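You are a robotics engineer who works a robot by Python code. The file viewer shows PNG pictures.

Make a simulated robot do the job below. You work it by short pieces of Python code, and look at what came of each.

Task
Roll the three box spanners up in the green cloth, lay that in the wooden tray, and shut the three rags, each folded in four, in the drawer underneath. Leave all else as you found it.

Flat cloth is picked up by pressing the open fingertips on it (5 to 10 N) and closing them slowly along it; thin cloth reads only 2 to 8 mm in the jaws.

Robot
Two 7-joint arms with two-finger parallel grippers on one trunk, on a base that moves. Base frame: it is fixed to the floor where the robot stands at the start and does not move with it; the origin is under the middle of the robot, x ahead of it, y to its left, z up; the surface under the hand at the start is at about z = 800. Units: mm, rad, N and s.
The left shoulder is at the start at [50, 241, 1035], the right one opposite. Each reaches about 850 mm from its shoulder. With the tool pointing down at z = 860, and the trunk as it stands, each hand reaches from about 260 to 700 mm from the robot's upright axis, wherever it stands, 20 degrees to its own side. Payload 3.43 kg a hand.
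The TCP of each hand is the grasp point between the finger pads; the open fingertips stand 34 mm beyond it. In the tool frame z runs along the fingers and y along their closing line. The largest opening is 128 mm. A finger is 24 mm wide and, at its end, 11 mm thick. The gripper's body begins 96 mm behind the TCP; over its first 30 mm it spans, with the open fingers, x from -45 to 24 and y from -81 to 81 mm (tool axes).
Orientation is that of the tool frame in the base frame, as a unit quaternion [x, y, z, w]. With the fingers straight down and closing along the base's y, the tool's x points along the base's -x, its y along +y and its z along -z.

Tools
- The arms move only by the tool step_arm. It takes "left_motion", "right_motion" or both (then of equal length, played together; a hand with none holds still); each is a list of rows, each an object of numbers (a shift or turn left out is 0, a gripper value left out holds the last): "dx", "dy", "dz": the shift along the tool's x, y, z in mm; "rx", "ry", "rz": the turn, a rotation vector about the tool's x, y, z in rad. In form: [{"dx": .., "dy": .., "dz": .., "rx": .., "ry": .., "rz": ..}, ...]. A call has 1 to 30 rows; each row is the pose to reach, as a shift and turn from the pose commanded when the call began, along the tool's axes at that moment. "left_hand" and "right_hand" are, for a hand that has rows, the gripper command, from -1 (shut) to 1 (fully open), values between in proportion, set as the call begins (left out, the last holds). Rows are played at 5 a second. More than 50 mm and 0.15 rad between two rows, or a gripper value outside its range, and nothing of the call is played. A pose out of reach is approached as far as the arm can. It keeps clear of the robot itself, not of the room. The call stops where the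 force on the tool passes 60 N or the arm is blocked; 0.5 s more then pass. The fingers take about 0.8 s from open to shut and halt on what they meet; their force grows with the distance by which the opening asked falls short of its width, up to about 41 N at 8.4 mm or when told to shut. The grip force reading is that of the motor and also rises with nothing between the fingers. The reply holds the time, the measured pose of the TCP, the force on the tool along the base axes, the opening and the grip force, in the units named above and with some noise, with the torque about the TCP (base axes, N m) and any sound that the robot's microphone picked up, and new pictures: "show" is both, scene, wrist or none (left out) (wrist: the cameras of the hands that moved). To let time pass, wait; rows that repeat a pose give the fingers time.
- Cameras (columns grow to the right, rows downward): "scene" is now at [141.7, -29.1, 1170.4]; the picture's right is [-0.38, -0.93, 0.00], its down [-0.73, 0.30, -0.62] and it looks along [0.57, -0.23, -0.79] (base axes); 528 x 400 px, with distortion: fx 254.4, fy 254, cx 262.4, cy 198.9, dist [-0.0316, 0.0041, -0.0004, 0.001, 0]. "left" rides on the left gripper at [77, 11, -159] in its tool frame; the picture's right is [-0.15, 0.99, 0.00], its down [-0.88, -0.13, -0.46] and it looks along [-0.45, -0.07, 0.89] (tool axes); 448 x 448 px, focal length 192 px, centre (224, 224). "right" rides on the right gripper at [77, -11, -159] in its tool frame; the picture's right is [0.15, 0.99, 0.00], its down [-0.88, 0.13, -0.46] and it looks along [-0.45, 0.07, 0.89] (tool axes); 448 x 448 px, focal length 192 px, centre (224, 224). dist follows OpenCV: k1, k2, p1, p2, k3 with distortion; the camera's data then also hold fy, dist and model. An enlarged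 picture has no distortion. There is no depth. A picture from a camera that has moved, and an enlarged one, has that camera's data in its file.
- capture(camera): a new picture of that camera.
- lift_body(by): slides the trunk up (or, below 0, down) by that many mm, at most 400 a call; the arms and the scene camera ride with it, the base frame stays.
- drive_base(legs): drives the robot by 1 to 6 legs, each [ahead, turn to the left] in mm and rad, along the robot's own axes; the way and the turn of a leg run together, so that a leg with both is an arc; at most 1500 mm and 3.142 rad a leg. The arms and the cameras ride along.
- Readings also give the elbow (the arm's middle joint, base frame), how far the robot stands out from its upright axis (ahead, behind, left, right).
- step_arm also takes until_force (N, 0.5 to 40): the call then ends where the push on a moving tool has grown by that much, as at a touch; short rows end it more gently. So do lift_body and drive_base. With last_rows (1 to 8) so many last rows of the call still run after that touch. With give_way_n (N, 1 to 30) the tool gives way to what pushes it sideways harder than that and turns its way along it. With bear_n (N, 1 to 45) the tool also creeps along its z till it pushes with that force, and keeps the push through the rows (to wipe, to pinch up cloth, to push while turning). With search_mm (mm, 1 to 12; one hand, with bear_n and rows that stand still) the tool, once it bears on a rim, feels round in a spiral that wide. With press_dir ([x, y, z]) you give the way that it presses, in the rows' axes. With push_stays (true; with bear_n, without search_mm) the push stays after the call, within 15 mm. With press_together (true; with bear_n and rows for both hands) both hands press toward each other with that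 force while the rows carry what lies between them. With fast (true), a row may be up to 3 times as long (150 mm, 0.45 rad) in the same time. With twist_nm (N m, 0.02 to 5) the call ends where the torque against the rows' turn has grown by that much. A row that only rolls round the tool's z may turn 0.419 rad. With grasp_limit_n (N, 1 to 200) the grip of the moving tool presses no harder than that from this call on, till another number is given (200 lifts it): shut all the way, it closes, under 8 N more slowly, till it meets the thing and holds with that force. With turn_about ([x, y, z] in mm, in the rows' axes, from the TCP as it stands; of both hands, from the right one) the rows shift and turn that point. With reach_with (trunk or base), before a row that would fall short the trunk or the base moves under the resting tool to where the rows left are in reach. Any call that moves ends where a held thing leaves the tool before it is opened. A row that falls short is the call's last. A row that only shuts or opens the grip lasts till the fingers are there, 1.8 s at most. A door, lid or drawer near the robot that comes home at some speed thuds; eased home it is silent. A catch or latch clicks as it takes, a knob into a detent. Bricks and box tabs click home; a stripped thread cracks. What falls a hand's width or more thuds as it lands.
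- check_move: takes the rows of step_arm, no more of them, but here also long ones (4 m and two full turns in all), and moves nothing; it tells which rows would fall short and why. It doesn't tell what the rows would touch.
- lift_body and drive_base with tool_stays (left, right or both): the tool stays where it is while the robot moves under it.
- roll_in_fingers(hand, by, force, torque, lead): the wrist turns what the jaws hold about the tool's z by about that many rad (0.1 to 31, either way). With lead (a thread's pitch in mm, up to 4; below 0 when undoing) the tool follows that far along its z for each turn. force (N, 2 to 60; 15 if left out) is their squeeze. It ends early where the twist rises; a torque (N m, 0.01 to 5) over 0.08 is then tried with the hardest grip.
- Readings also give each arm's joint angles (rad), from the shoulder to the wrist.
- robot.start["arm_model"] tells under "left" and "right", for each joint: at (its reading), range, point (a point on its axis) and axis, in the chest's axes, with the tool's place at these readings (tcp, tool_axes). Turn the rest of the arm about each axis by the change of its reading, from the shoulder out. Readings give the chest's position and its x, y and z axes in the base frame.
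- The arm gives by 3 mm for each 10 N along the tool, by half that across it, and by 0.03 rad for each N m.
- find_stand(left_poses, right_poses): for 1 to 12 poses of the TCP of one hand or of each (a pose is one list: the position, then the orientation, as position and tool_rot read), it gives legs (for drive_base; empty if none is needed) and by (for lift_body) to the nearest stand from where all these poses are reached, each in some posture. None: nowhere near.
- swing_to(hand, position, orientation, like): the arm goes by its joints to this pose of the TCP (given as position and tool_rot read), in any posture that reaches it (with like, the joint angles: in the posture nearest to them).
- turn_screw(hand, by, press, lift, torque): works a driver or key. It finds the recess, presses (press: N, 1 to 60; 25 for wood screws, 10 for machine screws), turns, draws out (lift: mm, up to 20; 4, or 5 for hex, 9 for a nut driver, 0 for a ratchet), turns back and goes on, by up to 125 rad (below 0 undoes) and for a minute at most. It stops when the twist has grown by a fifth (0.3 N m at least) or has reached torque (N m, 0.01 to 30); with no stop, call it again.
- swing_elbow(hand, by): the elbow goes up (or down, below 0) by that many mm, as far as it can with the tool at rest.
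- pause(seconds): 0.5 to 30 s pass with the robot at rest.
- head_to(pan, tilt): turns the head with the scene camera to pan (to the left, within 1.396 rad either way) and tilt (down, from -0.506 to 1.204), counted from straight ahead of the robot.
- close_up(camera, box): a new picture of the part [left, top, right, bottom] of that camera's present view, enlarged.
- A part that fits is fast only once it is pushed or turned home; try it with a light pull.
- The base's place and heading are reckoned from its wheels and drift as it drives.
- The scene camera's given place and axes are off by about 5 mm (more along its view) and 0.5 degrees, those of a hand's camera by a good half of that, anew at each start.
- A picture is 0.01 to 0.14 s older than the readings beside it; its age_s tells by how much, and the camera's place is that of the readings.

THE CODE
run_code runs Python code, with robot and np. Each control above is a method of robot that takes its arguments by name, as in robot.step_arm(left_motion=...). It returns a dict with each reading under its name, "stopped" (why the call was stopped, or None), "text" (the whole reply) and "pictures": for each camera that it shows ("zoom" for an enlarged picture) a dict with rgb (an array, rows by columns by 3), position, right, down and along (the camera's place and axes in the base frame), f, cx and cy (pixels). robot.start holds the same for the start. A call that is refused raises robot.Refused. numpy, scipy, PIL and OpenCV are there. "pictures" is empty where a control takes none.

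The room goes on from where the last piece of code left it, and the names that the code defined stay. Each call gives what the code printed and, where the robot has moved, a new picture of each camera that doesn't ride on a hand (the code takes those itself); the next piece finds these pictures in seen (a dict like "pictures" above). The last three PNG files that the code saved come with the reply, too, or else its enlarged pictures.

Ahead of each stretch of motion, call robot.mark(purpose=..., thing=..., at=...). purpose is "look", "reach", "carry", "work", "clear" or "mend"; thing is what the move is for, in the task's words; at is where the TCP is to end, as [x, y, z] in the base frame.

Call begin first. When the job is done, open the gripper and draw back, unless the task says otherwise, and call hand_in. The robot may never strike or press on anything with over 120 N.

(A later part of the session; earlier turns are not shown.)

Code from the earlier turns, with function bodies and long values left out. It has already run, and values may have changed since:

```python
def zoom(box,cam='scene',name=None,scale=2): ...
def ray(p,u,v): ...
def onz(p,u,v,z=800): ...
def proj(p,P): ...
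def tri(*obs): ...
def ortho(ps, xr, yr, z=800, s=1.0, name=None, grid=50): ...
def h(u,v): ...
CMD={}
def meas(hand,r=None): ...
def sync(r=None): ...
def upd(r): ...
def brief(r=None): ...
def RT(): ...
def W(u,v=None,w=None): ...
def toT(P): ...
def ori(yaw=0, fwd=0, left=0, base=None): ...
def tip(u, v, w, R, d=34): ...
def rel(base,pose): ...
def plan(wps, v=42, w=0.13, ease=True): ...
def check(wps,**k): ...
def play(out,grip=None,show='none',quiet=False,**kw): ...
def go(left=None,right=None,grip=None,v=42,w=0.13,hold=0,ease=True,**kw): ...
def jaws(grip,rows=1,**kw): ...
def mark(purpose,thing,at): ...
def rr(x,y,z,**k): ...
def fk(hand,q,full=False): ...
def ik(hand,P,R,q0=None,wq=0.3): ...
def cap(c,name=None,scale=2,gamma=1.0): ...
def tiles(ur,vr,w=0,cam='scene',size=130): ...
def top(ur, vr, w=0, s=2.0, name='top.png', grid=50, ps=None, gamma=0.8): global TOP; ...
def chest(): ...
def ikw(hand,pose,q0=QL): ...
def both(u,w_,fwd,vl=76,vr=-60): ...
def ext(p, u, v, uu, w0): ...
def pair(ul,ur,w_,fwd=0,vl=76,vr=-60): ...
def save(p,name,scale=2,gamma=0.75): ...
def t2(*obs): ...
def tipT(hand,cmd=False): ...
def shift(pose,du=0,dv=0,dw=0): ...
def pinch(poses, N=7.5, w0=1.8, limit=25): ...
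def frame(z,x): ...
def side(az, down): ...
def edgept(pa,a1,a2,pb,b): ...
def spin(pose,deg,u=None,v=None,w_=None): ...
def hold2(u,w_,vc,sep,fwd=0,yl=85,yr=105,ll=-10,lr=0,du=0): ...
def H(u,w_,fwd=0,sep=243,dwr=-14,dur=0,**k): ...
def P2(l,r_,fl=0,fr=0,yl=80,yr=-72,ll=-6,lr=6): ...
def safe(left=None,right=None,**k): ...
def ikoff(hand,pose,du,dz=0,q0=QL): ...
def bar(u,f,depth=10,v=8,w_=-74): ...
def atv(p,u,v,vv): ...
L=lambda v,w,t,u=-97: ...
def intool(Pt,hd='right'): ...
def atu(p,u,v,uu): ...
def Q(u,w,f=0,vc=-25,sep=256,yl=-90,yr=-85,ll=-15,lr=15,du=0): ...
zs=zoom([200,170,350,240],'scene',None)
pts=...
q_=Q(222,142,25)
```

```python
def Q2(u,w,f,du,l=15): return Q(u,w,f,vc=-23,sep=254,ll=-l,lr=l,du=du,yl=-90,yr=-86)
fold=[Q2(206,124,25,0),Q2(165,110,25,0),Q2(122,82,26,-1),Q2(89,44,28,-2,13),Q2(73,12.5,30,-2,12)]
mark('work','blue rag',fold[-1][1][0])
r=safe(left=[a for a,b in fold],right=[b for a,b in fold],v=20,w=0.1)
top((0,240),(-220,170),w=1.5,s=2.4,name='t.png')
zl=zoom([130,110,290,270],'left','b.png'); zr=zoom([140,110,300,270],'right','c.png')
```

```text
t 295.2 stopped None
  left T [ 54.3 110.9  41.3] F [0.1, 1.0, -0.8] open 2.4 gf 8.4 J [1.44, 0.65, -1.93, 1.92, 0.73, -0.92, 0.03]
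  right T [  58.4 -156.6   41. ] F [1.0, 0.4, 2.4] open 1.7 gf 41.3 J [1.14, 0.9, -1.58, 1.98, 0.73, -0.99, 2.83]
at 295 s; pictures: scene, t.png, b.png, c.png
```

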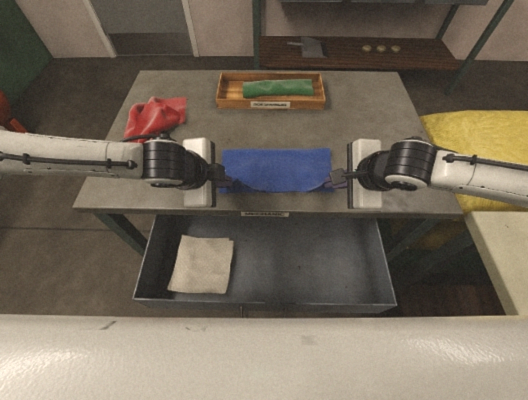

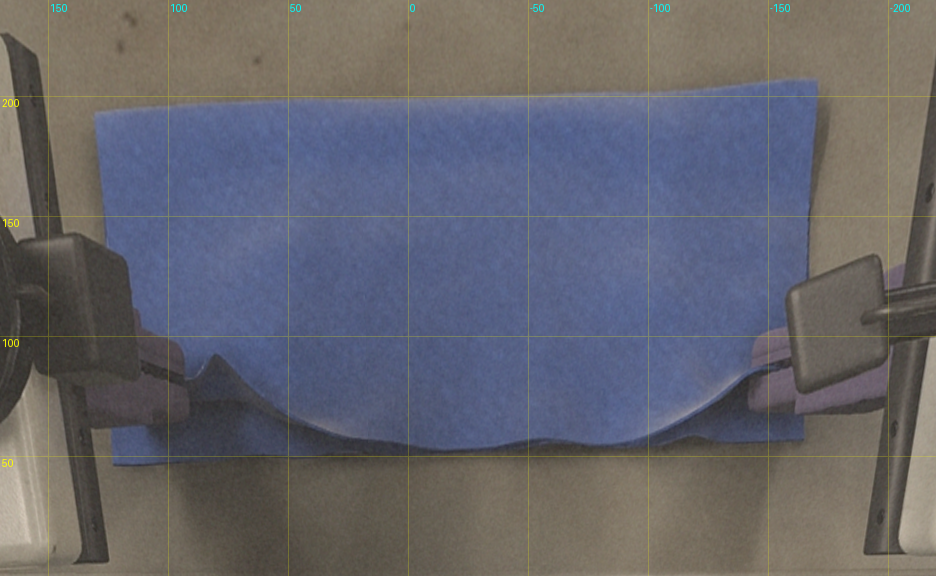

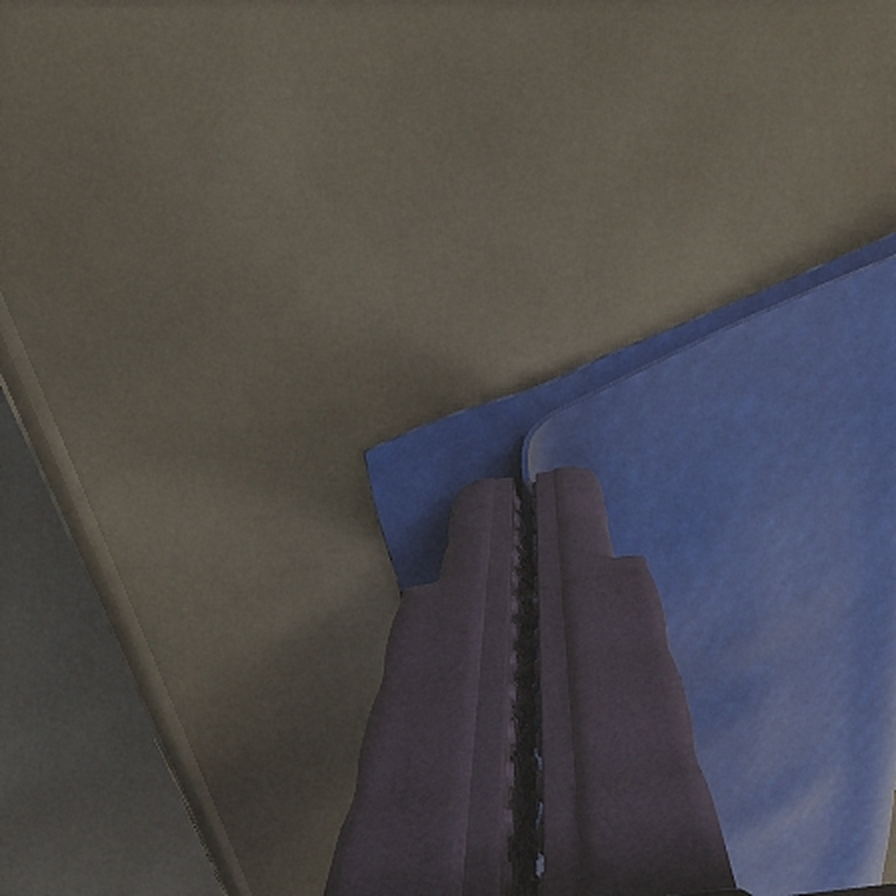

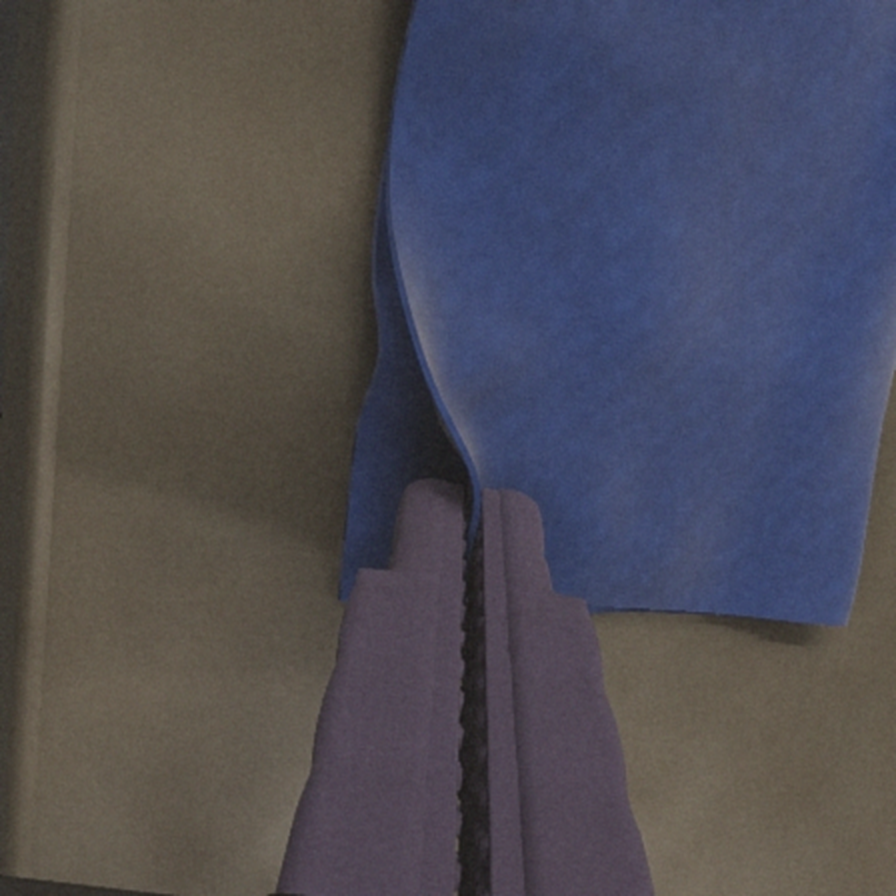

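```python
l0,r0=CMD['left'],CMD['right']
lw=[shift(l0,-30,12,6),tip(35,150,50,ori(yaw=-75,fwd=20,left=-8)),tip(50,290,90,ori(yaw=-70,fwd=5))]
rw=[shift(r0,-30,-12,6),tip(45,-160,55,ori(yaw=-65,fwd=20,left=8)),tip(115,-22,60,ori(yaw=0))]
print(check({'left':[shift(l0,0,0,3)]+lw,'right':[shift(r0,0,0,3)]+rw}))
mark('clear','blue rag',rw[0][0])
r=play({'left':[shift(l0,0,0,1.5),shift(l0,-1,0,3),shift(l0,-2,0,3.5)],'right':[shift(r0,0,0,1.5),shift(r0,-1,0,3),shift(r0,-2,0,3.5)]},{'left':15,'right':15},quiet=True)
r=safe(left=lw[:2],right=rw[:2],v=16,w=0.1)
top((0,240),(-220,170),w=1.5,s=2.4,name='t.png')
top((60,460),(220,480),w=1.5,s=2.2,name='a.png')
```

```text
every row is in reach
t 298.9 stopped None
  left T [ 24.7 154.6  81.3] F [0.5, -1.4, -1.6] open 14.6 gf 0.1 J [1.56, 0.77, -1.88, 2.0, 1.11, -1.05, 0.05]
  right T [  33.9 -164.8   85.9] F [-0.4, 0.9, 1.1] open 15.0 gf 0.0 J [1.35, 0.9, -1.62, 2.03, 1.06, -1.18, 2.38]
at 299 s; pictures: scene, t.png, a.png
```

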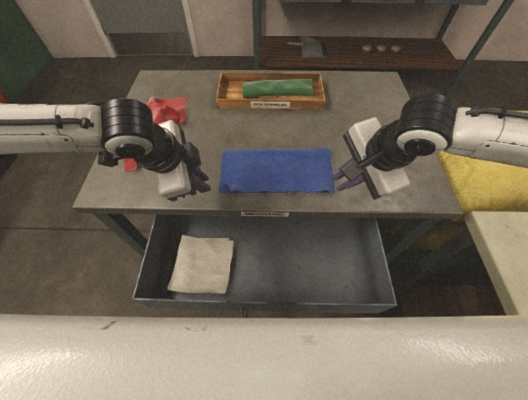

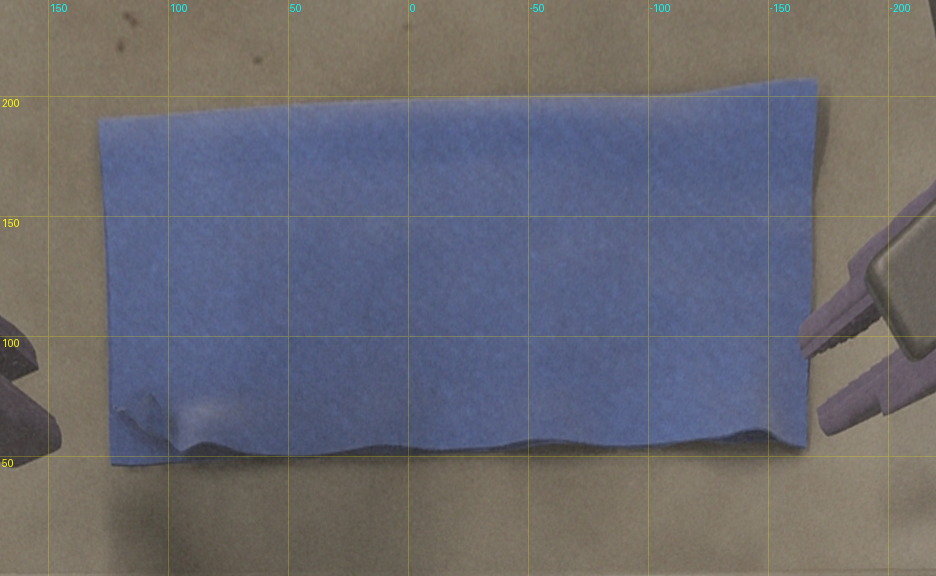

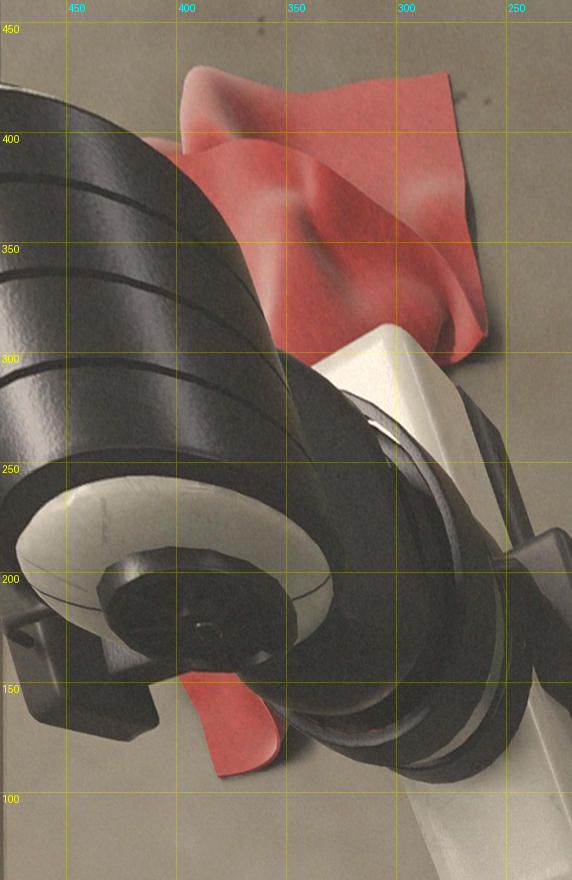

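```python
zs=zoom([205,165,255,205],'scene',None); save(zs,'a.png',2,0.6)
zl=cap('left','b.png',gamma=0.7); zr=cap('right','c.png',gamma=0.7)
```

```text
at 299 s; pictures: a.png, b.png, c.png
```

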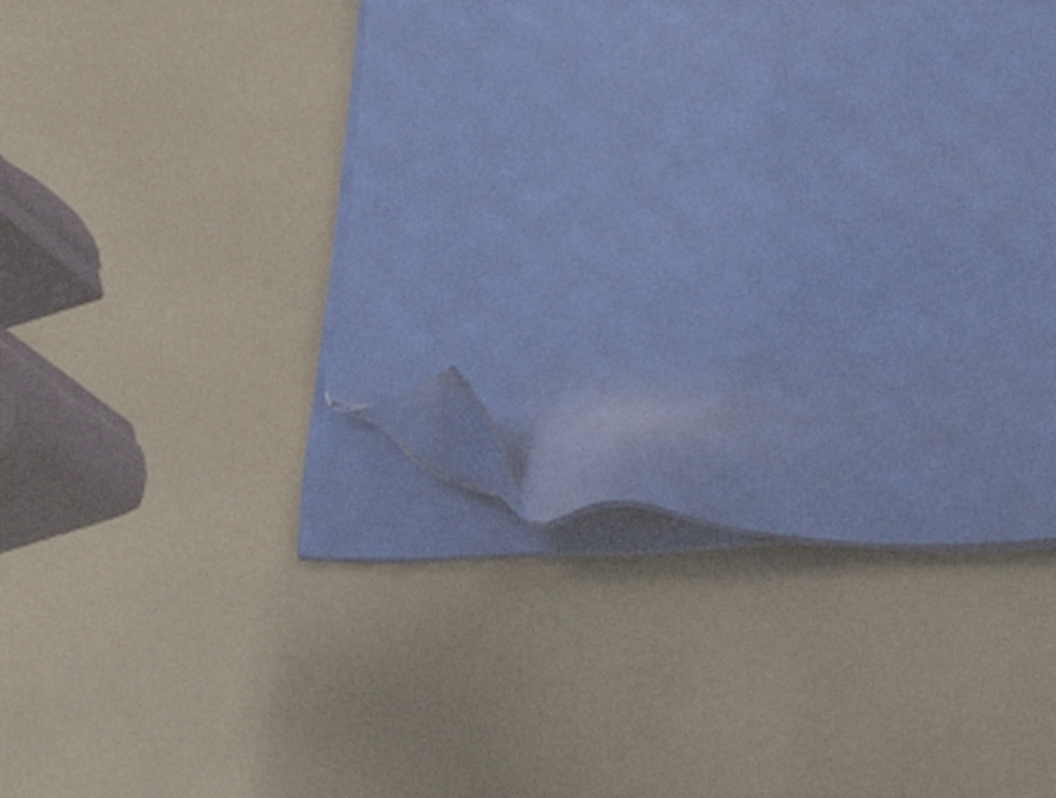

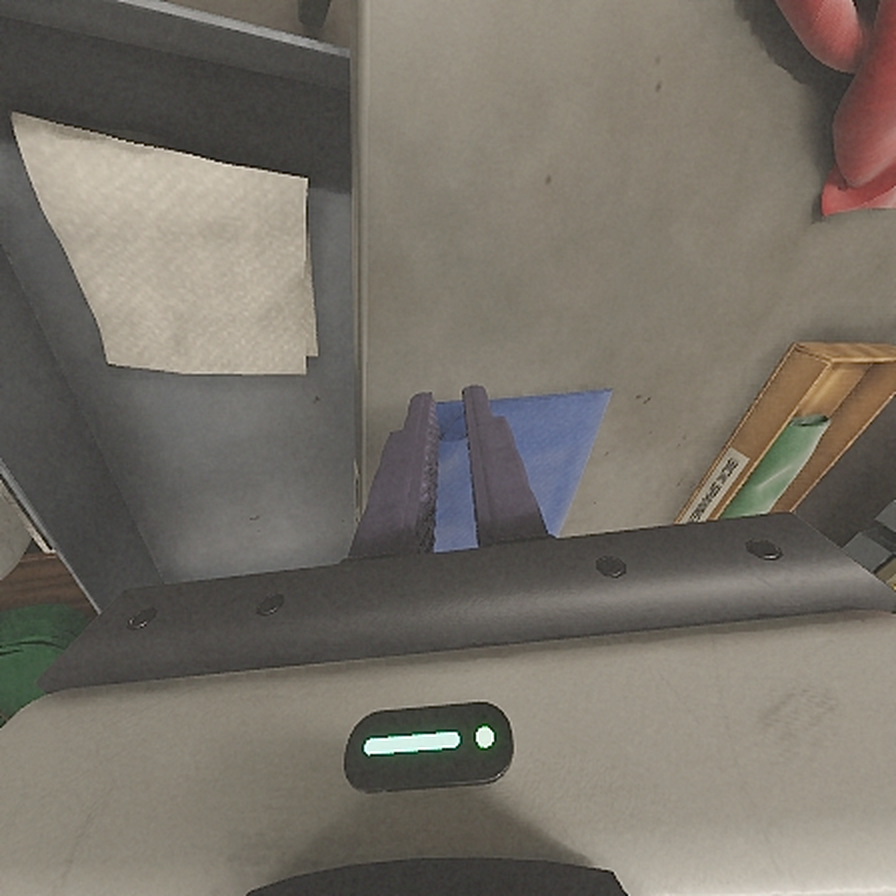

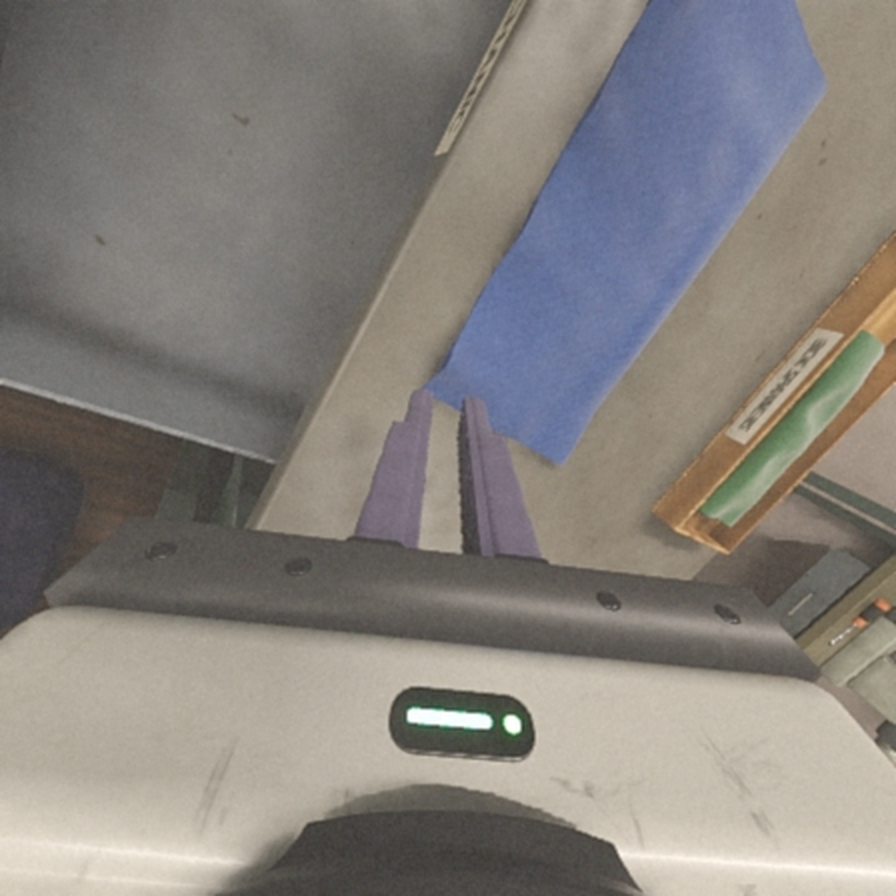

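```python
zl=zoom([200,190,250,240],'left',None); save(zl,'b.png',2,0.55)
```

```text
at 299 s; pictures: b.png
```

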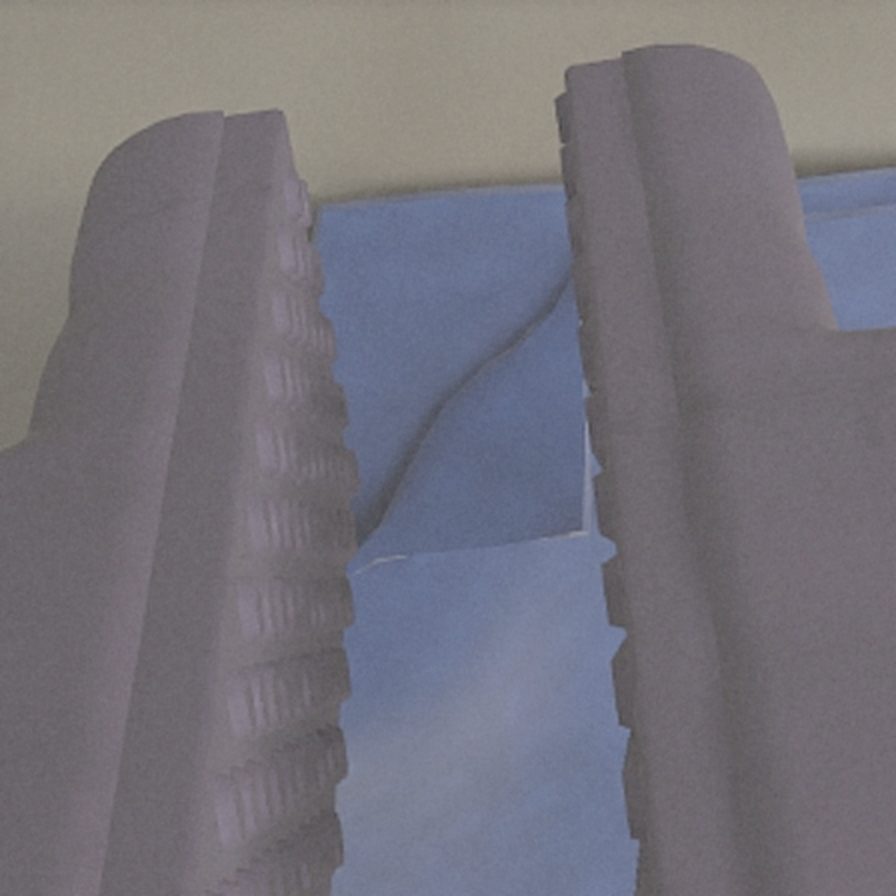

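```python
print('tip',t2((zs,453,368),(zl,588,533)))
print('low corner',t2((zs,300,558),(zl,318,205)))
print('crease mid',t2((zs,420,462),(zl,450,398)))
print([toT(onz(zs,*h(*q),803)).round(0) for q in [(330,398),(525,520),(620,503)]])
```

```text
tip (array([ 68. , 105. ,  13.3]), array([0.5, 0.5]))
low corner (array([ 49.6, 124.9,  -4.4]), array([0.5, 0.5]))
crease mid (array([ 60.7, 110.1,   1.4]), array([0.5, 0.5]))
[array([ 70., 122.,   3.]), array([52., 96.,  3.]), array([54., 84.,  3.])]
at 299 s; pictures: none, as the robot has not moved
```

```python
Rl=ori(yaw=-120)
st=[tip(80,100,40,ori(yaw=-105,fwd=6)),tip(100,85,14,Rl),tip(92,90,4.3,Rl)]
rs=[tip(60,-160,56,ori(yaw=-45,fwd=14,left=5)),tip(75,-155,60,ori(yaw=-30,fwd=9,left=3)),tip(82,-150,60,ori(yaw=-25,fwd=7,left=2))]
st2=[tip(60,112,4,Rl),tip(32,132,4,Rl)]; rs2=[tip(92,-140,60,ori(yaw=-15,fwd=4)),tip(100,-125,58,ori(yaw=-8,fwd=2))]
st3=[tip(28,160,30,Rl),tip(70,340,70,Rl)]; rs3=[tip(106,-100,55,ori(yaw=-3)),tip(124,-18,30,ori(yaw=1.5))]
print(check({'left':st+st2+st3,'right':rs+rs2+rs3}))
mark('work','blue rag',st2[-1][0])
r=safe(left=st+st2,right=rs+rs2,v=17,w=0.13,grip={'right':84},quiet=True)
mark('reach','blue rag',rs3[-1][0])
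r=safe(left=st3,right=rs3,v=38,grip={'left':24})
zs=zoom([205,135,345,205],'scene',None); save(zs,'a.png',2,0.6)
zl=cap('left','b.png',gamma=0.7); zr=cap('right','c.png',gamma=0.7)
```

```text
every row is in reach
t 303.8 stopped None
  left T [ 72.1 340.7 103. ] F [-0.9, -0.8, -0.8] open 24.5 gf 0.1 J [1.64, 0.86, -1.86, 1.43, 1.66, -1.34, -1.57]
  right T [124.  -17.8  63.9] F [0.1, 0.4, -0.4] open 84.0 gf 0.0 J [1.43, 0.07, -1.66, 0.9, 1.52, -1.4, 0.84]
at 304 s; pictures: scene, a.png, b.png, c.png
```

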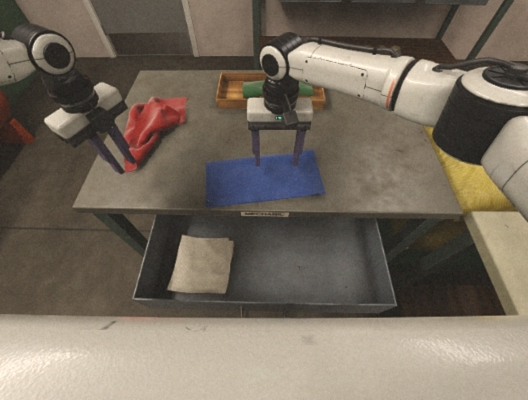

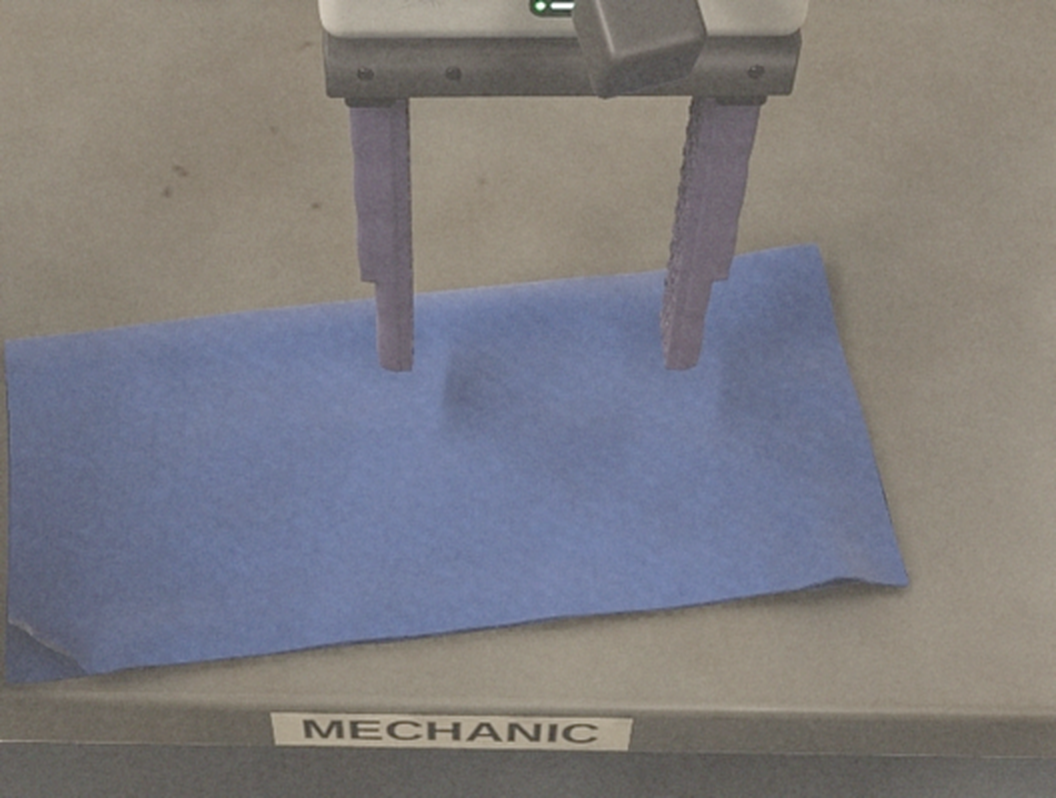

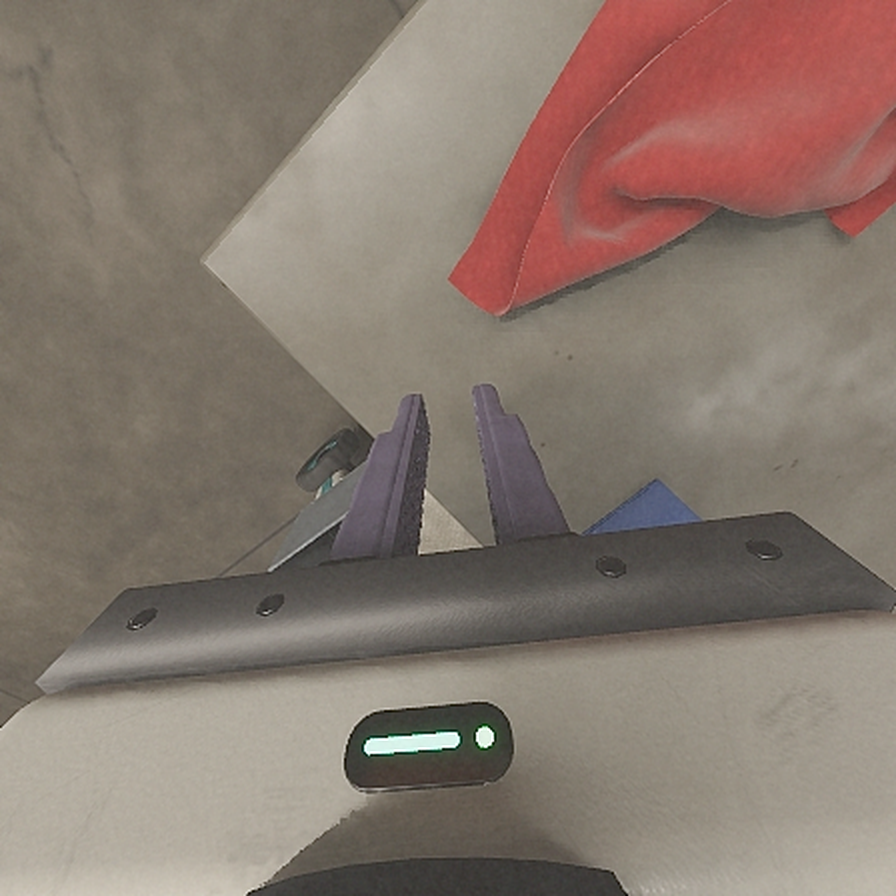

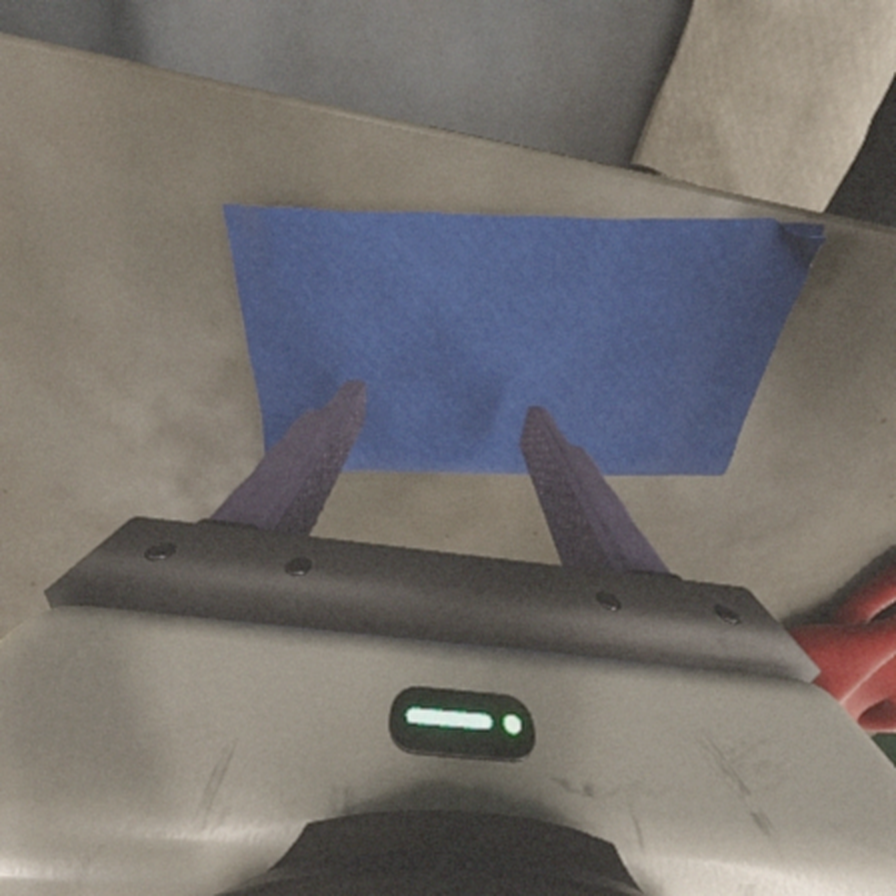

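```python
C=[toT(onz(zr,*h(*q),w_+800)) for q,w_ in [((224,206),2),((823,226),2),((724,474),5)]]
S=[toT(onz(zs,*h(*q),w_+800)) for q,w_ in [((909,585),2),((5,682),2),((6,343),5),((818,247),7)]]
print(np.round(C,1)); print(np.round(S,1))
S=np.array(S); print(S.mean(0), np.degrees(np.arctan2(-(S[1]-S[0])[0],(S[1]-S[0])[1])), np.degrees(np.arctan2(-(S[2]-S[3])[0],(S[2]-S[3])[1])))
print(np.degrees(np.arctan2(*(S[2]-S[1])[[1,0]])),np.degrees(np.arctan2(*(S[3]-S[0])[[1,0]])))
```

```text
[[  46.8 -141.8    2. ]
 [   4.9  151.6    2. ]
 [ 145.7  171.     5. ]]
[[  47.9 -141.8    2. ]
 [   3.7  149.8    2. ]
 [ 141.8  169.     5. ]
 [ 193.3 -123.3    7. ]]
[96.7 13.4  4. ] 8.611076110765143 9.999877764099363
7.919748755888179 7.235748690712832
at 304 s; pictures: none, as the robot has not moved
```

```python
pM=tip(97,14.5,0,ori(yaw=8.2))
mark('reach','blue rag',pM[0])
r=safe(right=[shift(pM,dw=16),shift(pM,dw=6)],v=20,quiet=True)
F0=r['right_contact_force'][2]; print(F0,tipT('right'))
r=go(right=shift(pM,dw=-1.0),v=5,hold=1,quiet=True); print(r['right_contact_force'],r['right_moment'],tipT('right'))
```

```text
1.1 [97.2 14.7  5.9]
[0.1, 1.6, 6.4] [-0.33, -0.11, -0.06] [97.5 15.   2.1]
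at 306 s; pictures: scene
```

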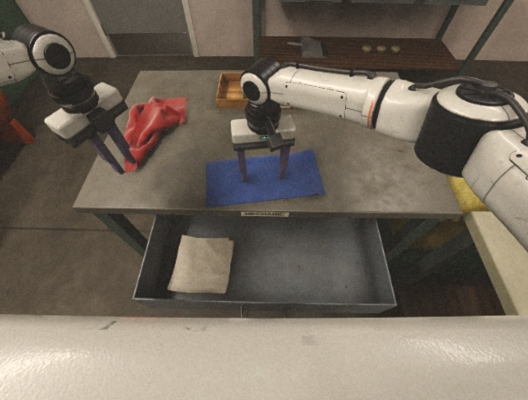

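```python
mark('work','blue rag',pM[0])
CMD['right']=shift(CMD['right'],dw=-0.7)
for o in (66,48):
    r=jaws({'right':o},quiet=True); print(o,r['right_opening'],r['right_contact_force'],r['right_moment'])
zs=zoom([195,135,335,215],'scene',None); save(zs,'a.png',2,0.6)
```

```text
66 64.3 [-0.6, 1.0, 6.0] [-0.27, -0.25, -0.1]
48 47.3 [0.1, 0.3, 5.6] [-0.2, -0.27, -0.05]
at 308 s; pictures: scene, a.png
```

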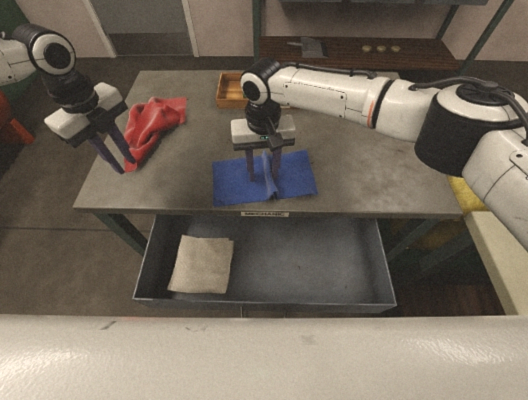

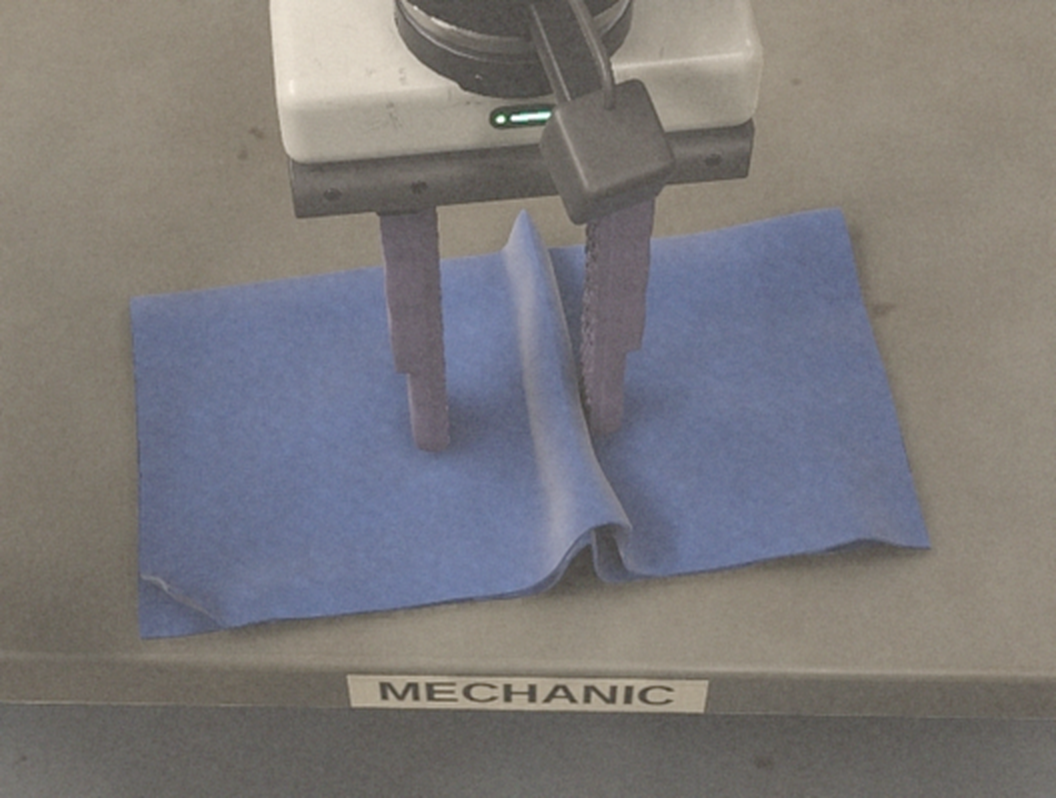

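```python
for o in (30,16,0):
    r=jaws({'right':o},quiet=True); print(o,r['right_opening'],r['right_gripper_force'],r['right_contact_force'])
zs=zoom([195,135,335,215],'scene',None); save(zs,'a.png',2,0.6)
Lr=lambda v,w,t,u=-97: tip(u,v,w,ori(yaw=0,left=-t))
up=[shift(CMD['right'],dw=60),tip(70,-10,150,ori(yaw=6)),tip(-30,-120,165,ori(yaw=2,left=-5)),Lr(-190,120,15),Lr(-196,50,30),Lr(-210,0,38)]
lay=[Lr(-238,-18,38),Lr(-232,-31,39),Lr(-193,-41,41),Lr(-158,-66,43),Lr(-133,-94,45),Lr(-118,-116,45),Lr(-95,-106,45),Lr(-90,-60,35)]
print(check({'right':up+lay}))
```

```text
30 29.6 1.5 [-0.9, 0.4, 5.8]
16 16.0 1.1 [-0.7, 0.6, 6.3]
0 3.7 41.0 [-0.9, 0.8, 6.5]
every row is in reach
at 311 s; pictures: scene, a.png
```

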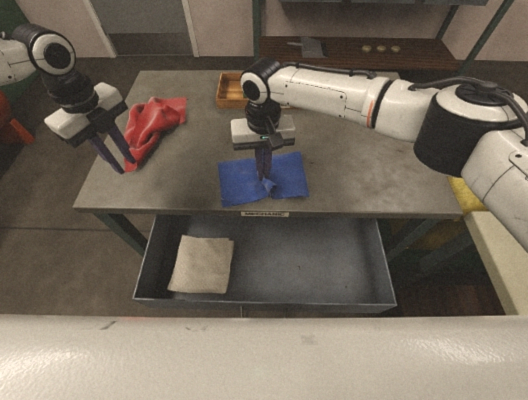

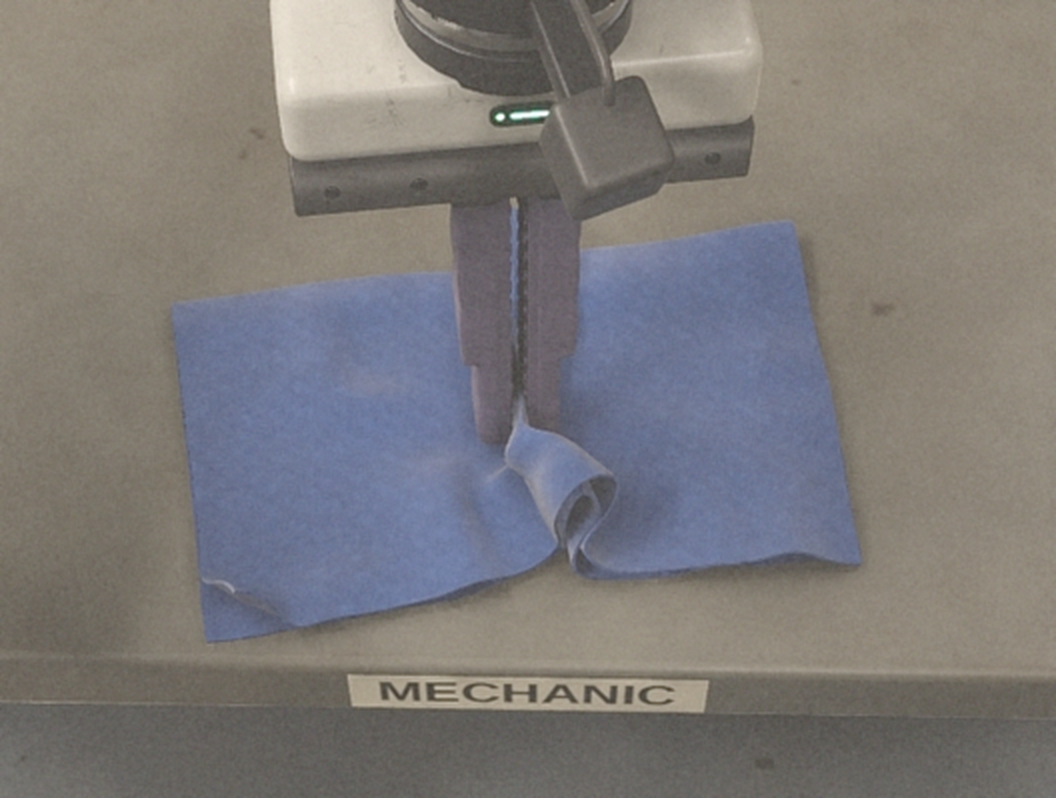

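```python
zr=zoom([160,110,290,240],'right',None); save(zr,'c.png',2,0.6)
zs=zoom([245,150,295,200],'scene',None); save(zs,'a.png',2,0.55)
```

```text
at 311 s; pictures: c.png, a.png
```

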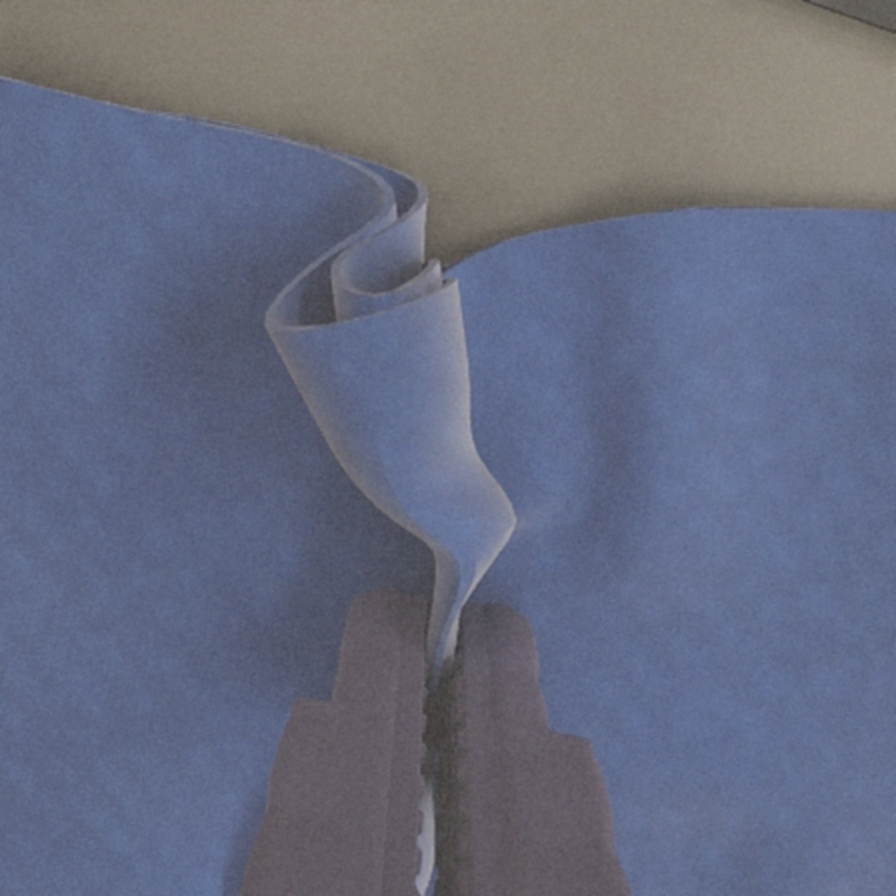

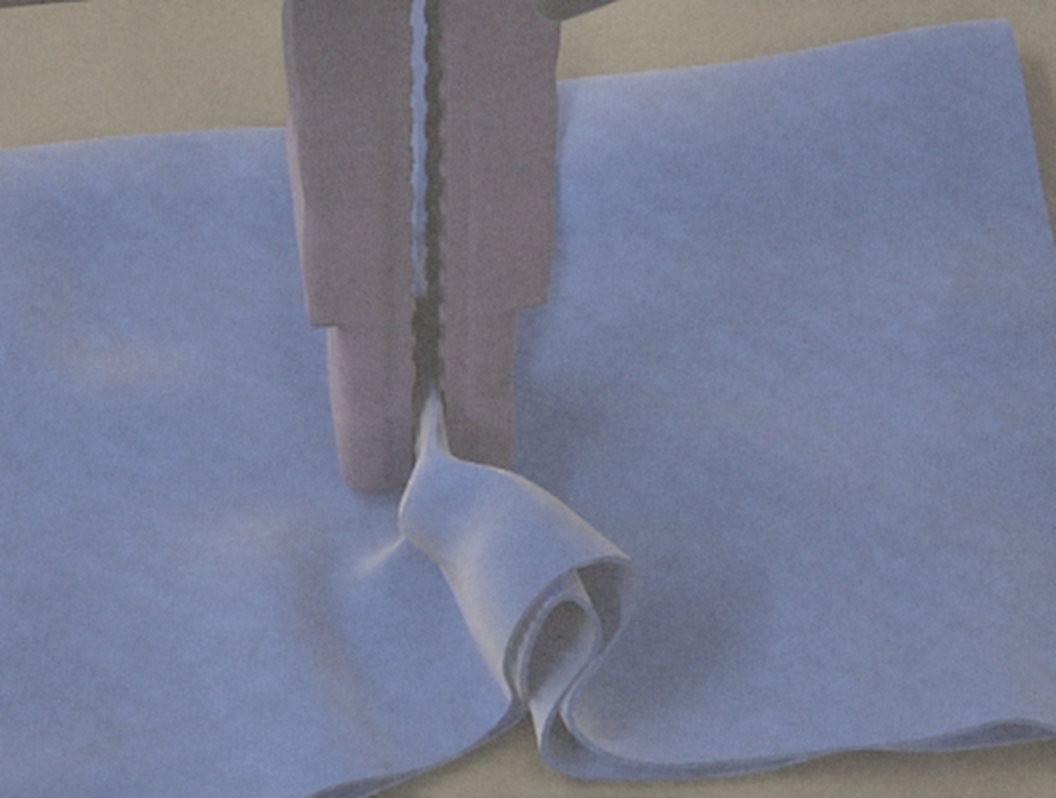

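```python
mark('carry','blue rag',lay[5][0])
r=safe(right=up,v=28,w=0.1)
zs=zoom([290,190,430,320],'scene',None); save(zs,'a.png',2,0.6); zr=zoom([150,100,300,250],'right',None); save(zr,'c.png',2,0.55)
```

```text
t 315.4 stopped None
  left T [ 72.  340.4 103.1] F [0.3, -0.6, 0.1] open 24.5 gf 0.1 J [1.64, 0.86, -1.86, 1.44, 1.66, -1.34, -1.56]
  right T [ -96.4 -189.6   26.8] F [-1.0, 2.3, 0.8] open 3.7 gf 40.9 J [1.46, 0.32, -2.06, 1.87, 1.35, -1.77, 1.65]
at 316 s; pictures: scene, a.png, c.png
```

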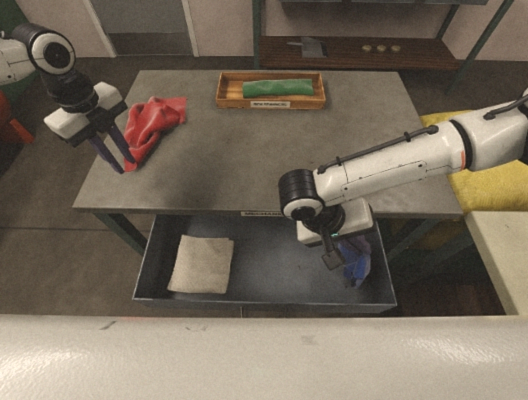

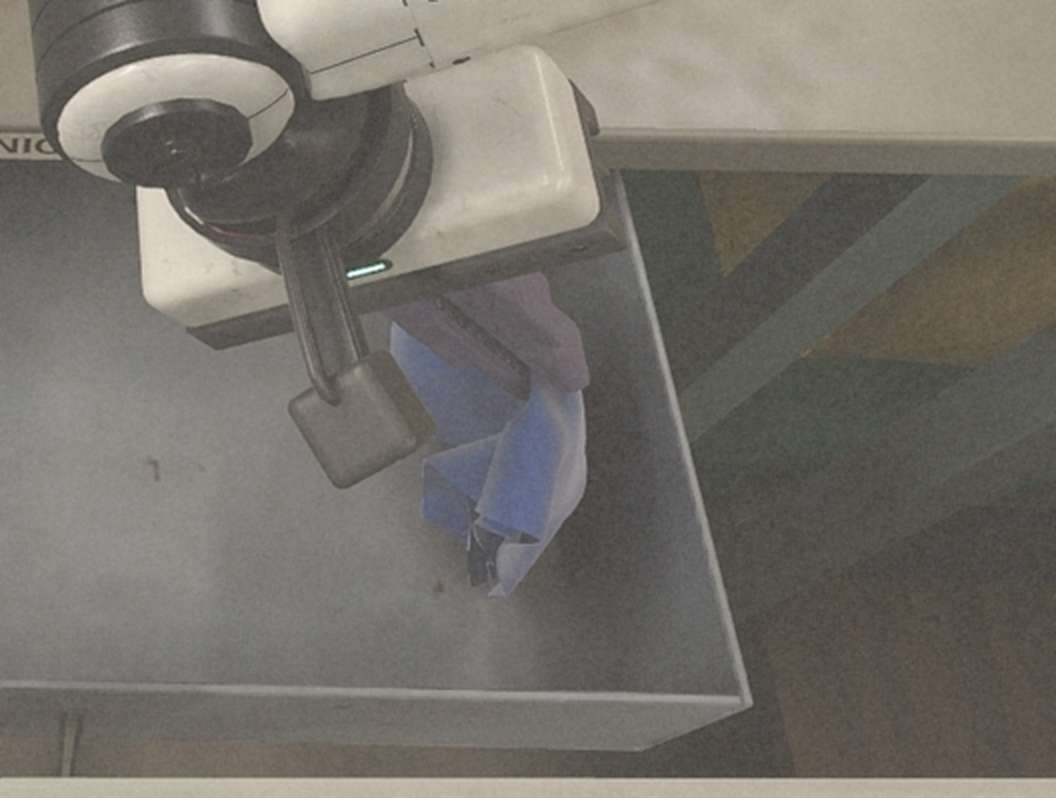

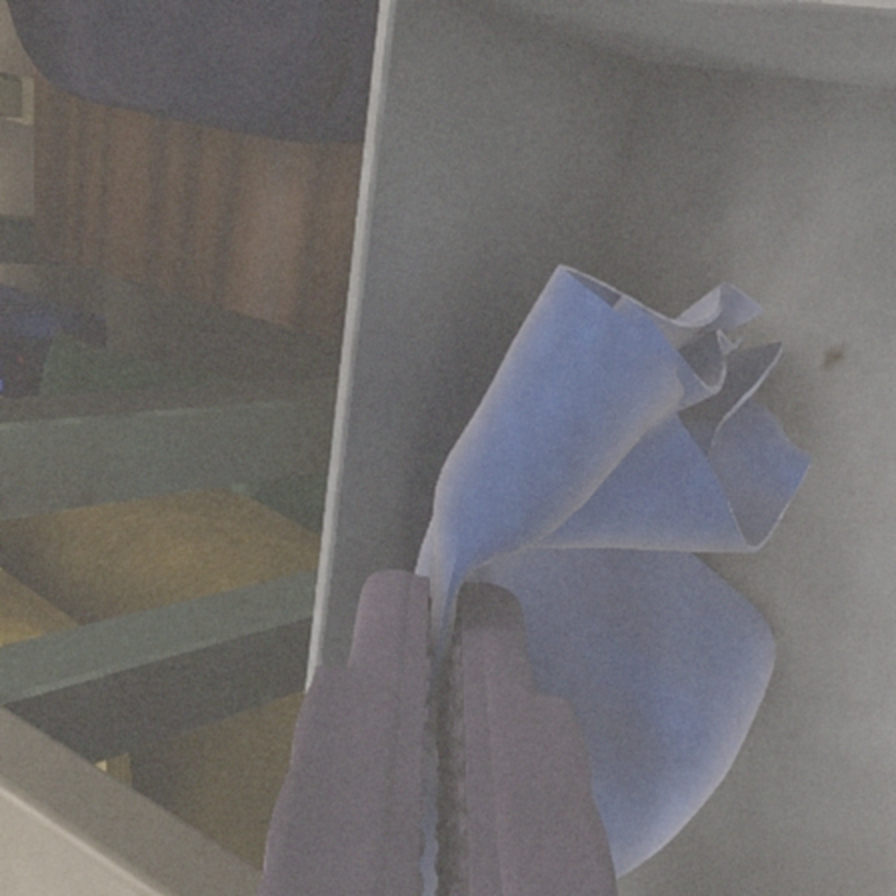

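```python
zs=zoom([325,225,395,300],'scene',None); save(zs,'a.png',2,0.45); zr=zoom([200,120,300,260],'right',None); save(zr,'c.png',2,0.5)
zl=cap('left','b.png')
```

```text
at 316 s; pictures: a.png, c.png, b.png
```

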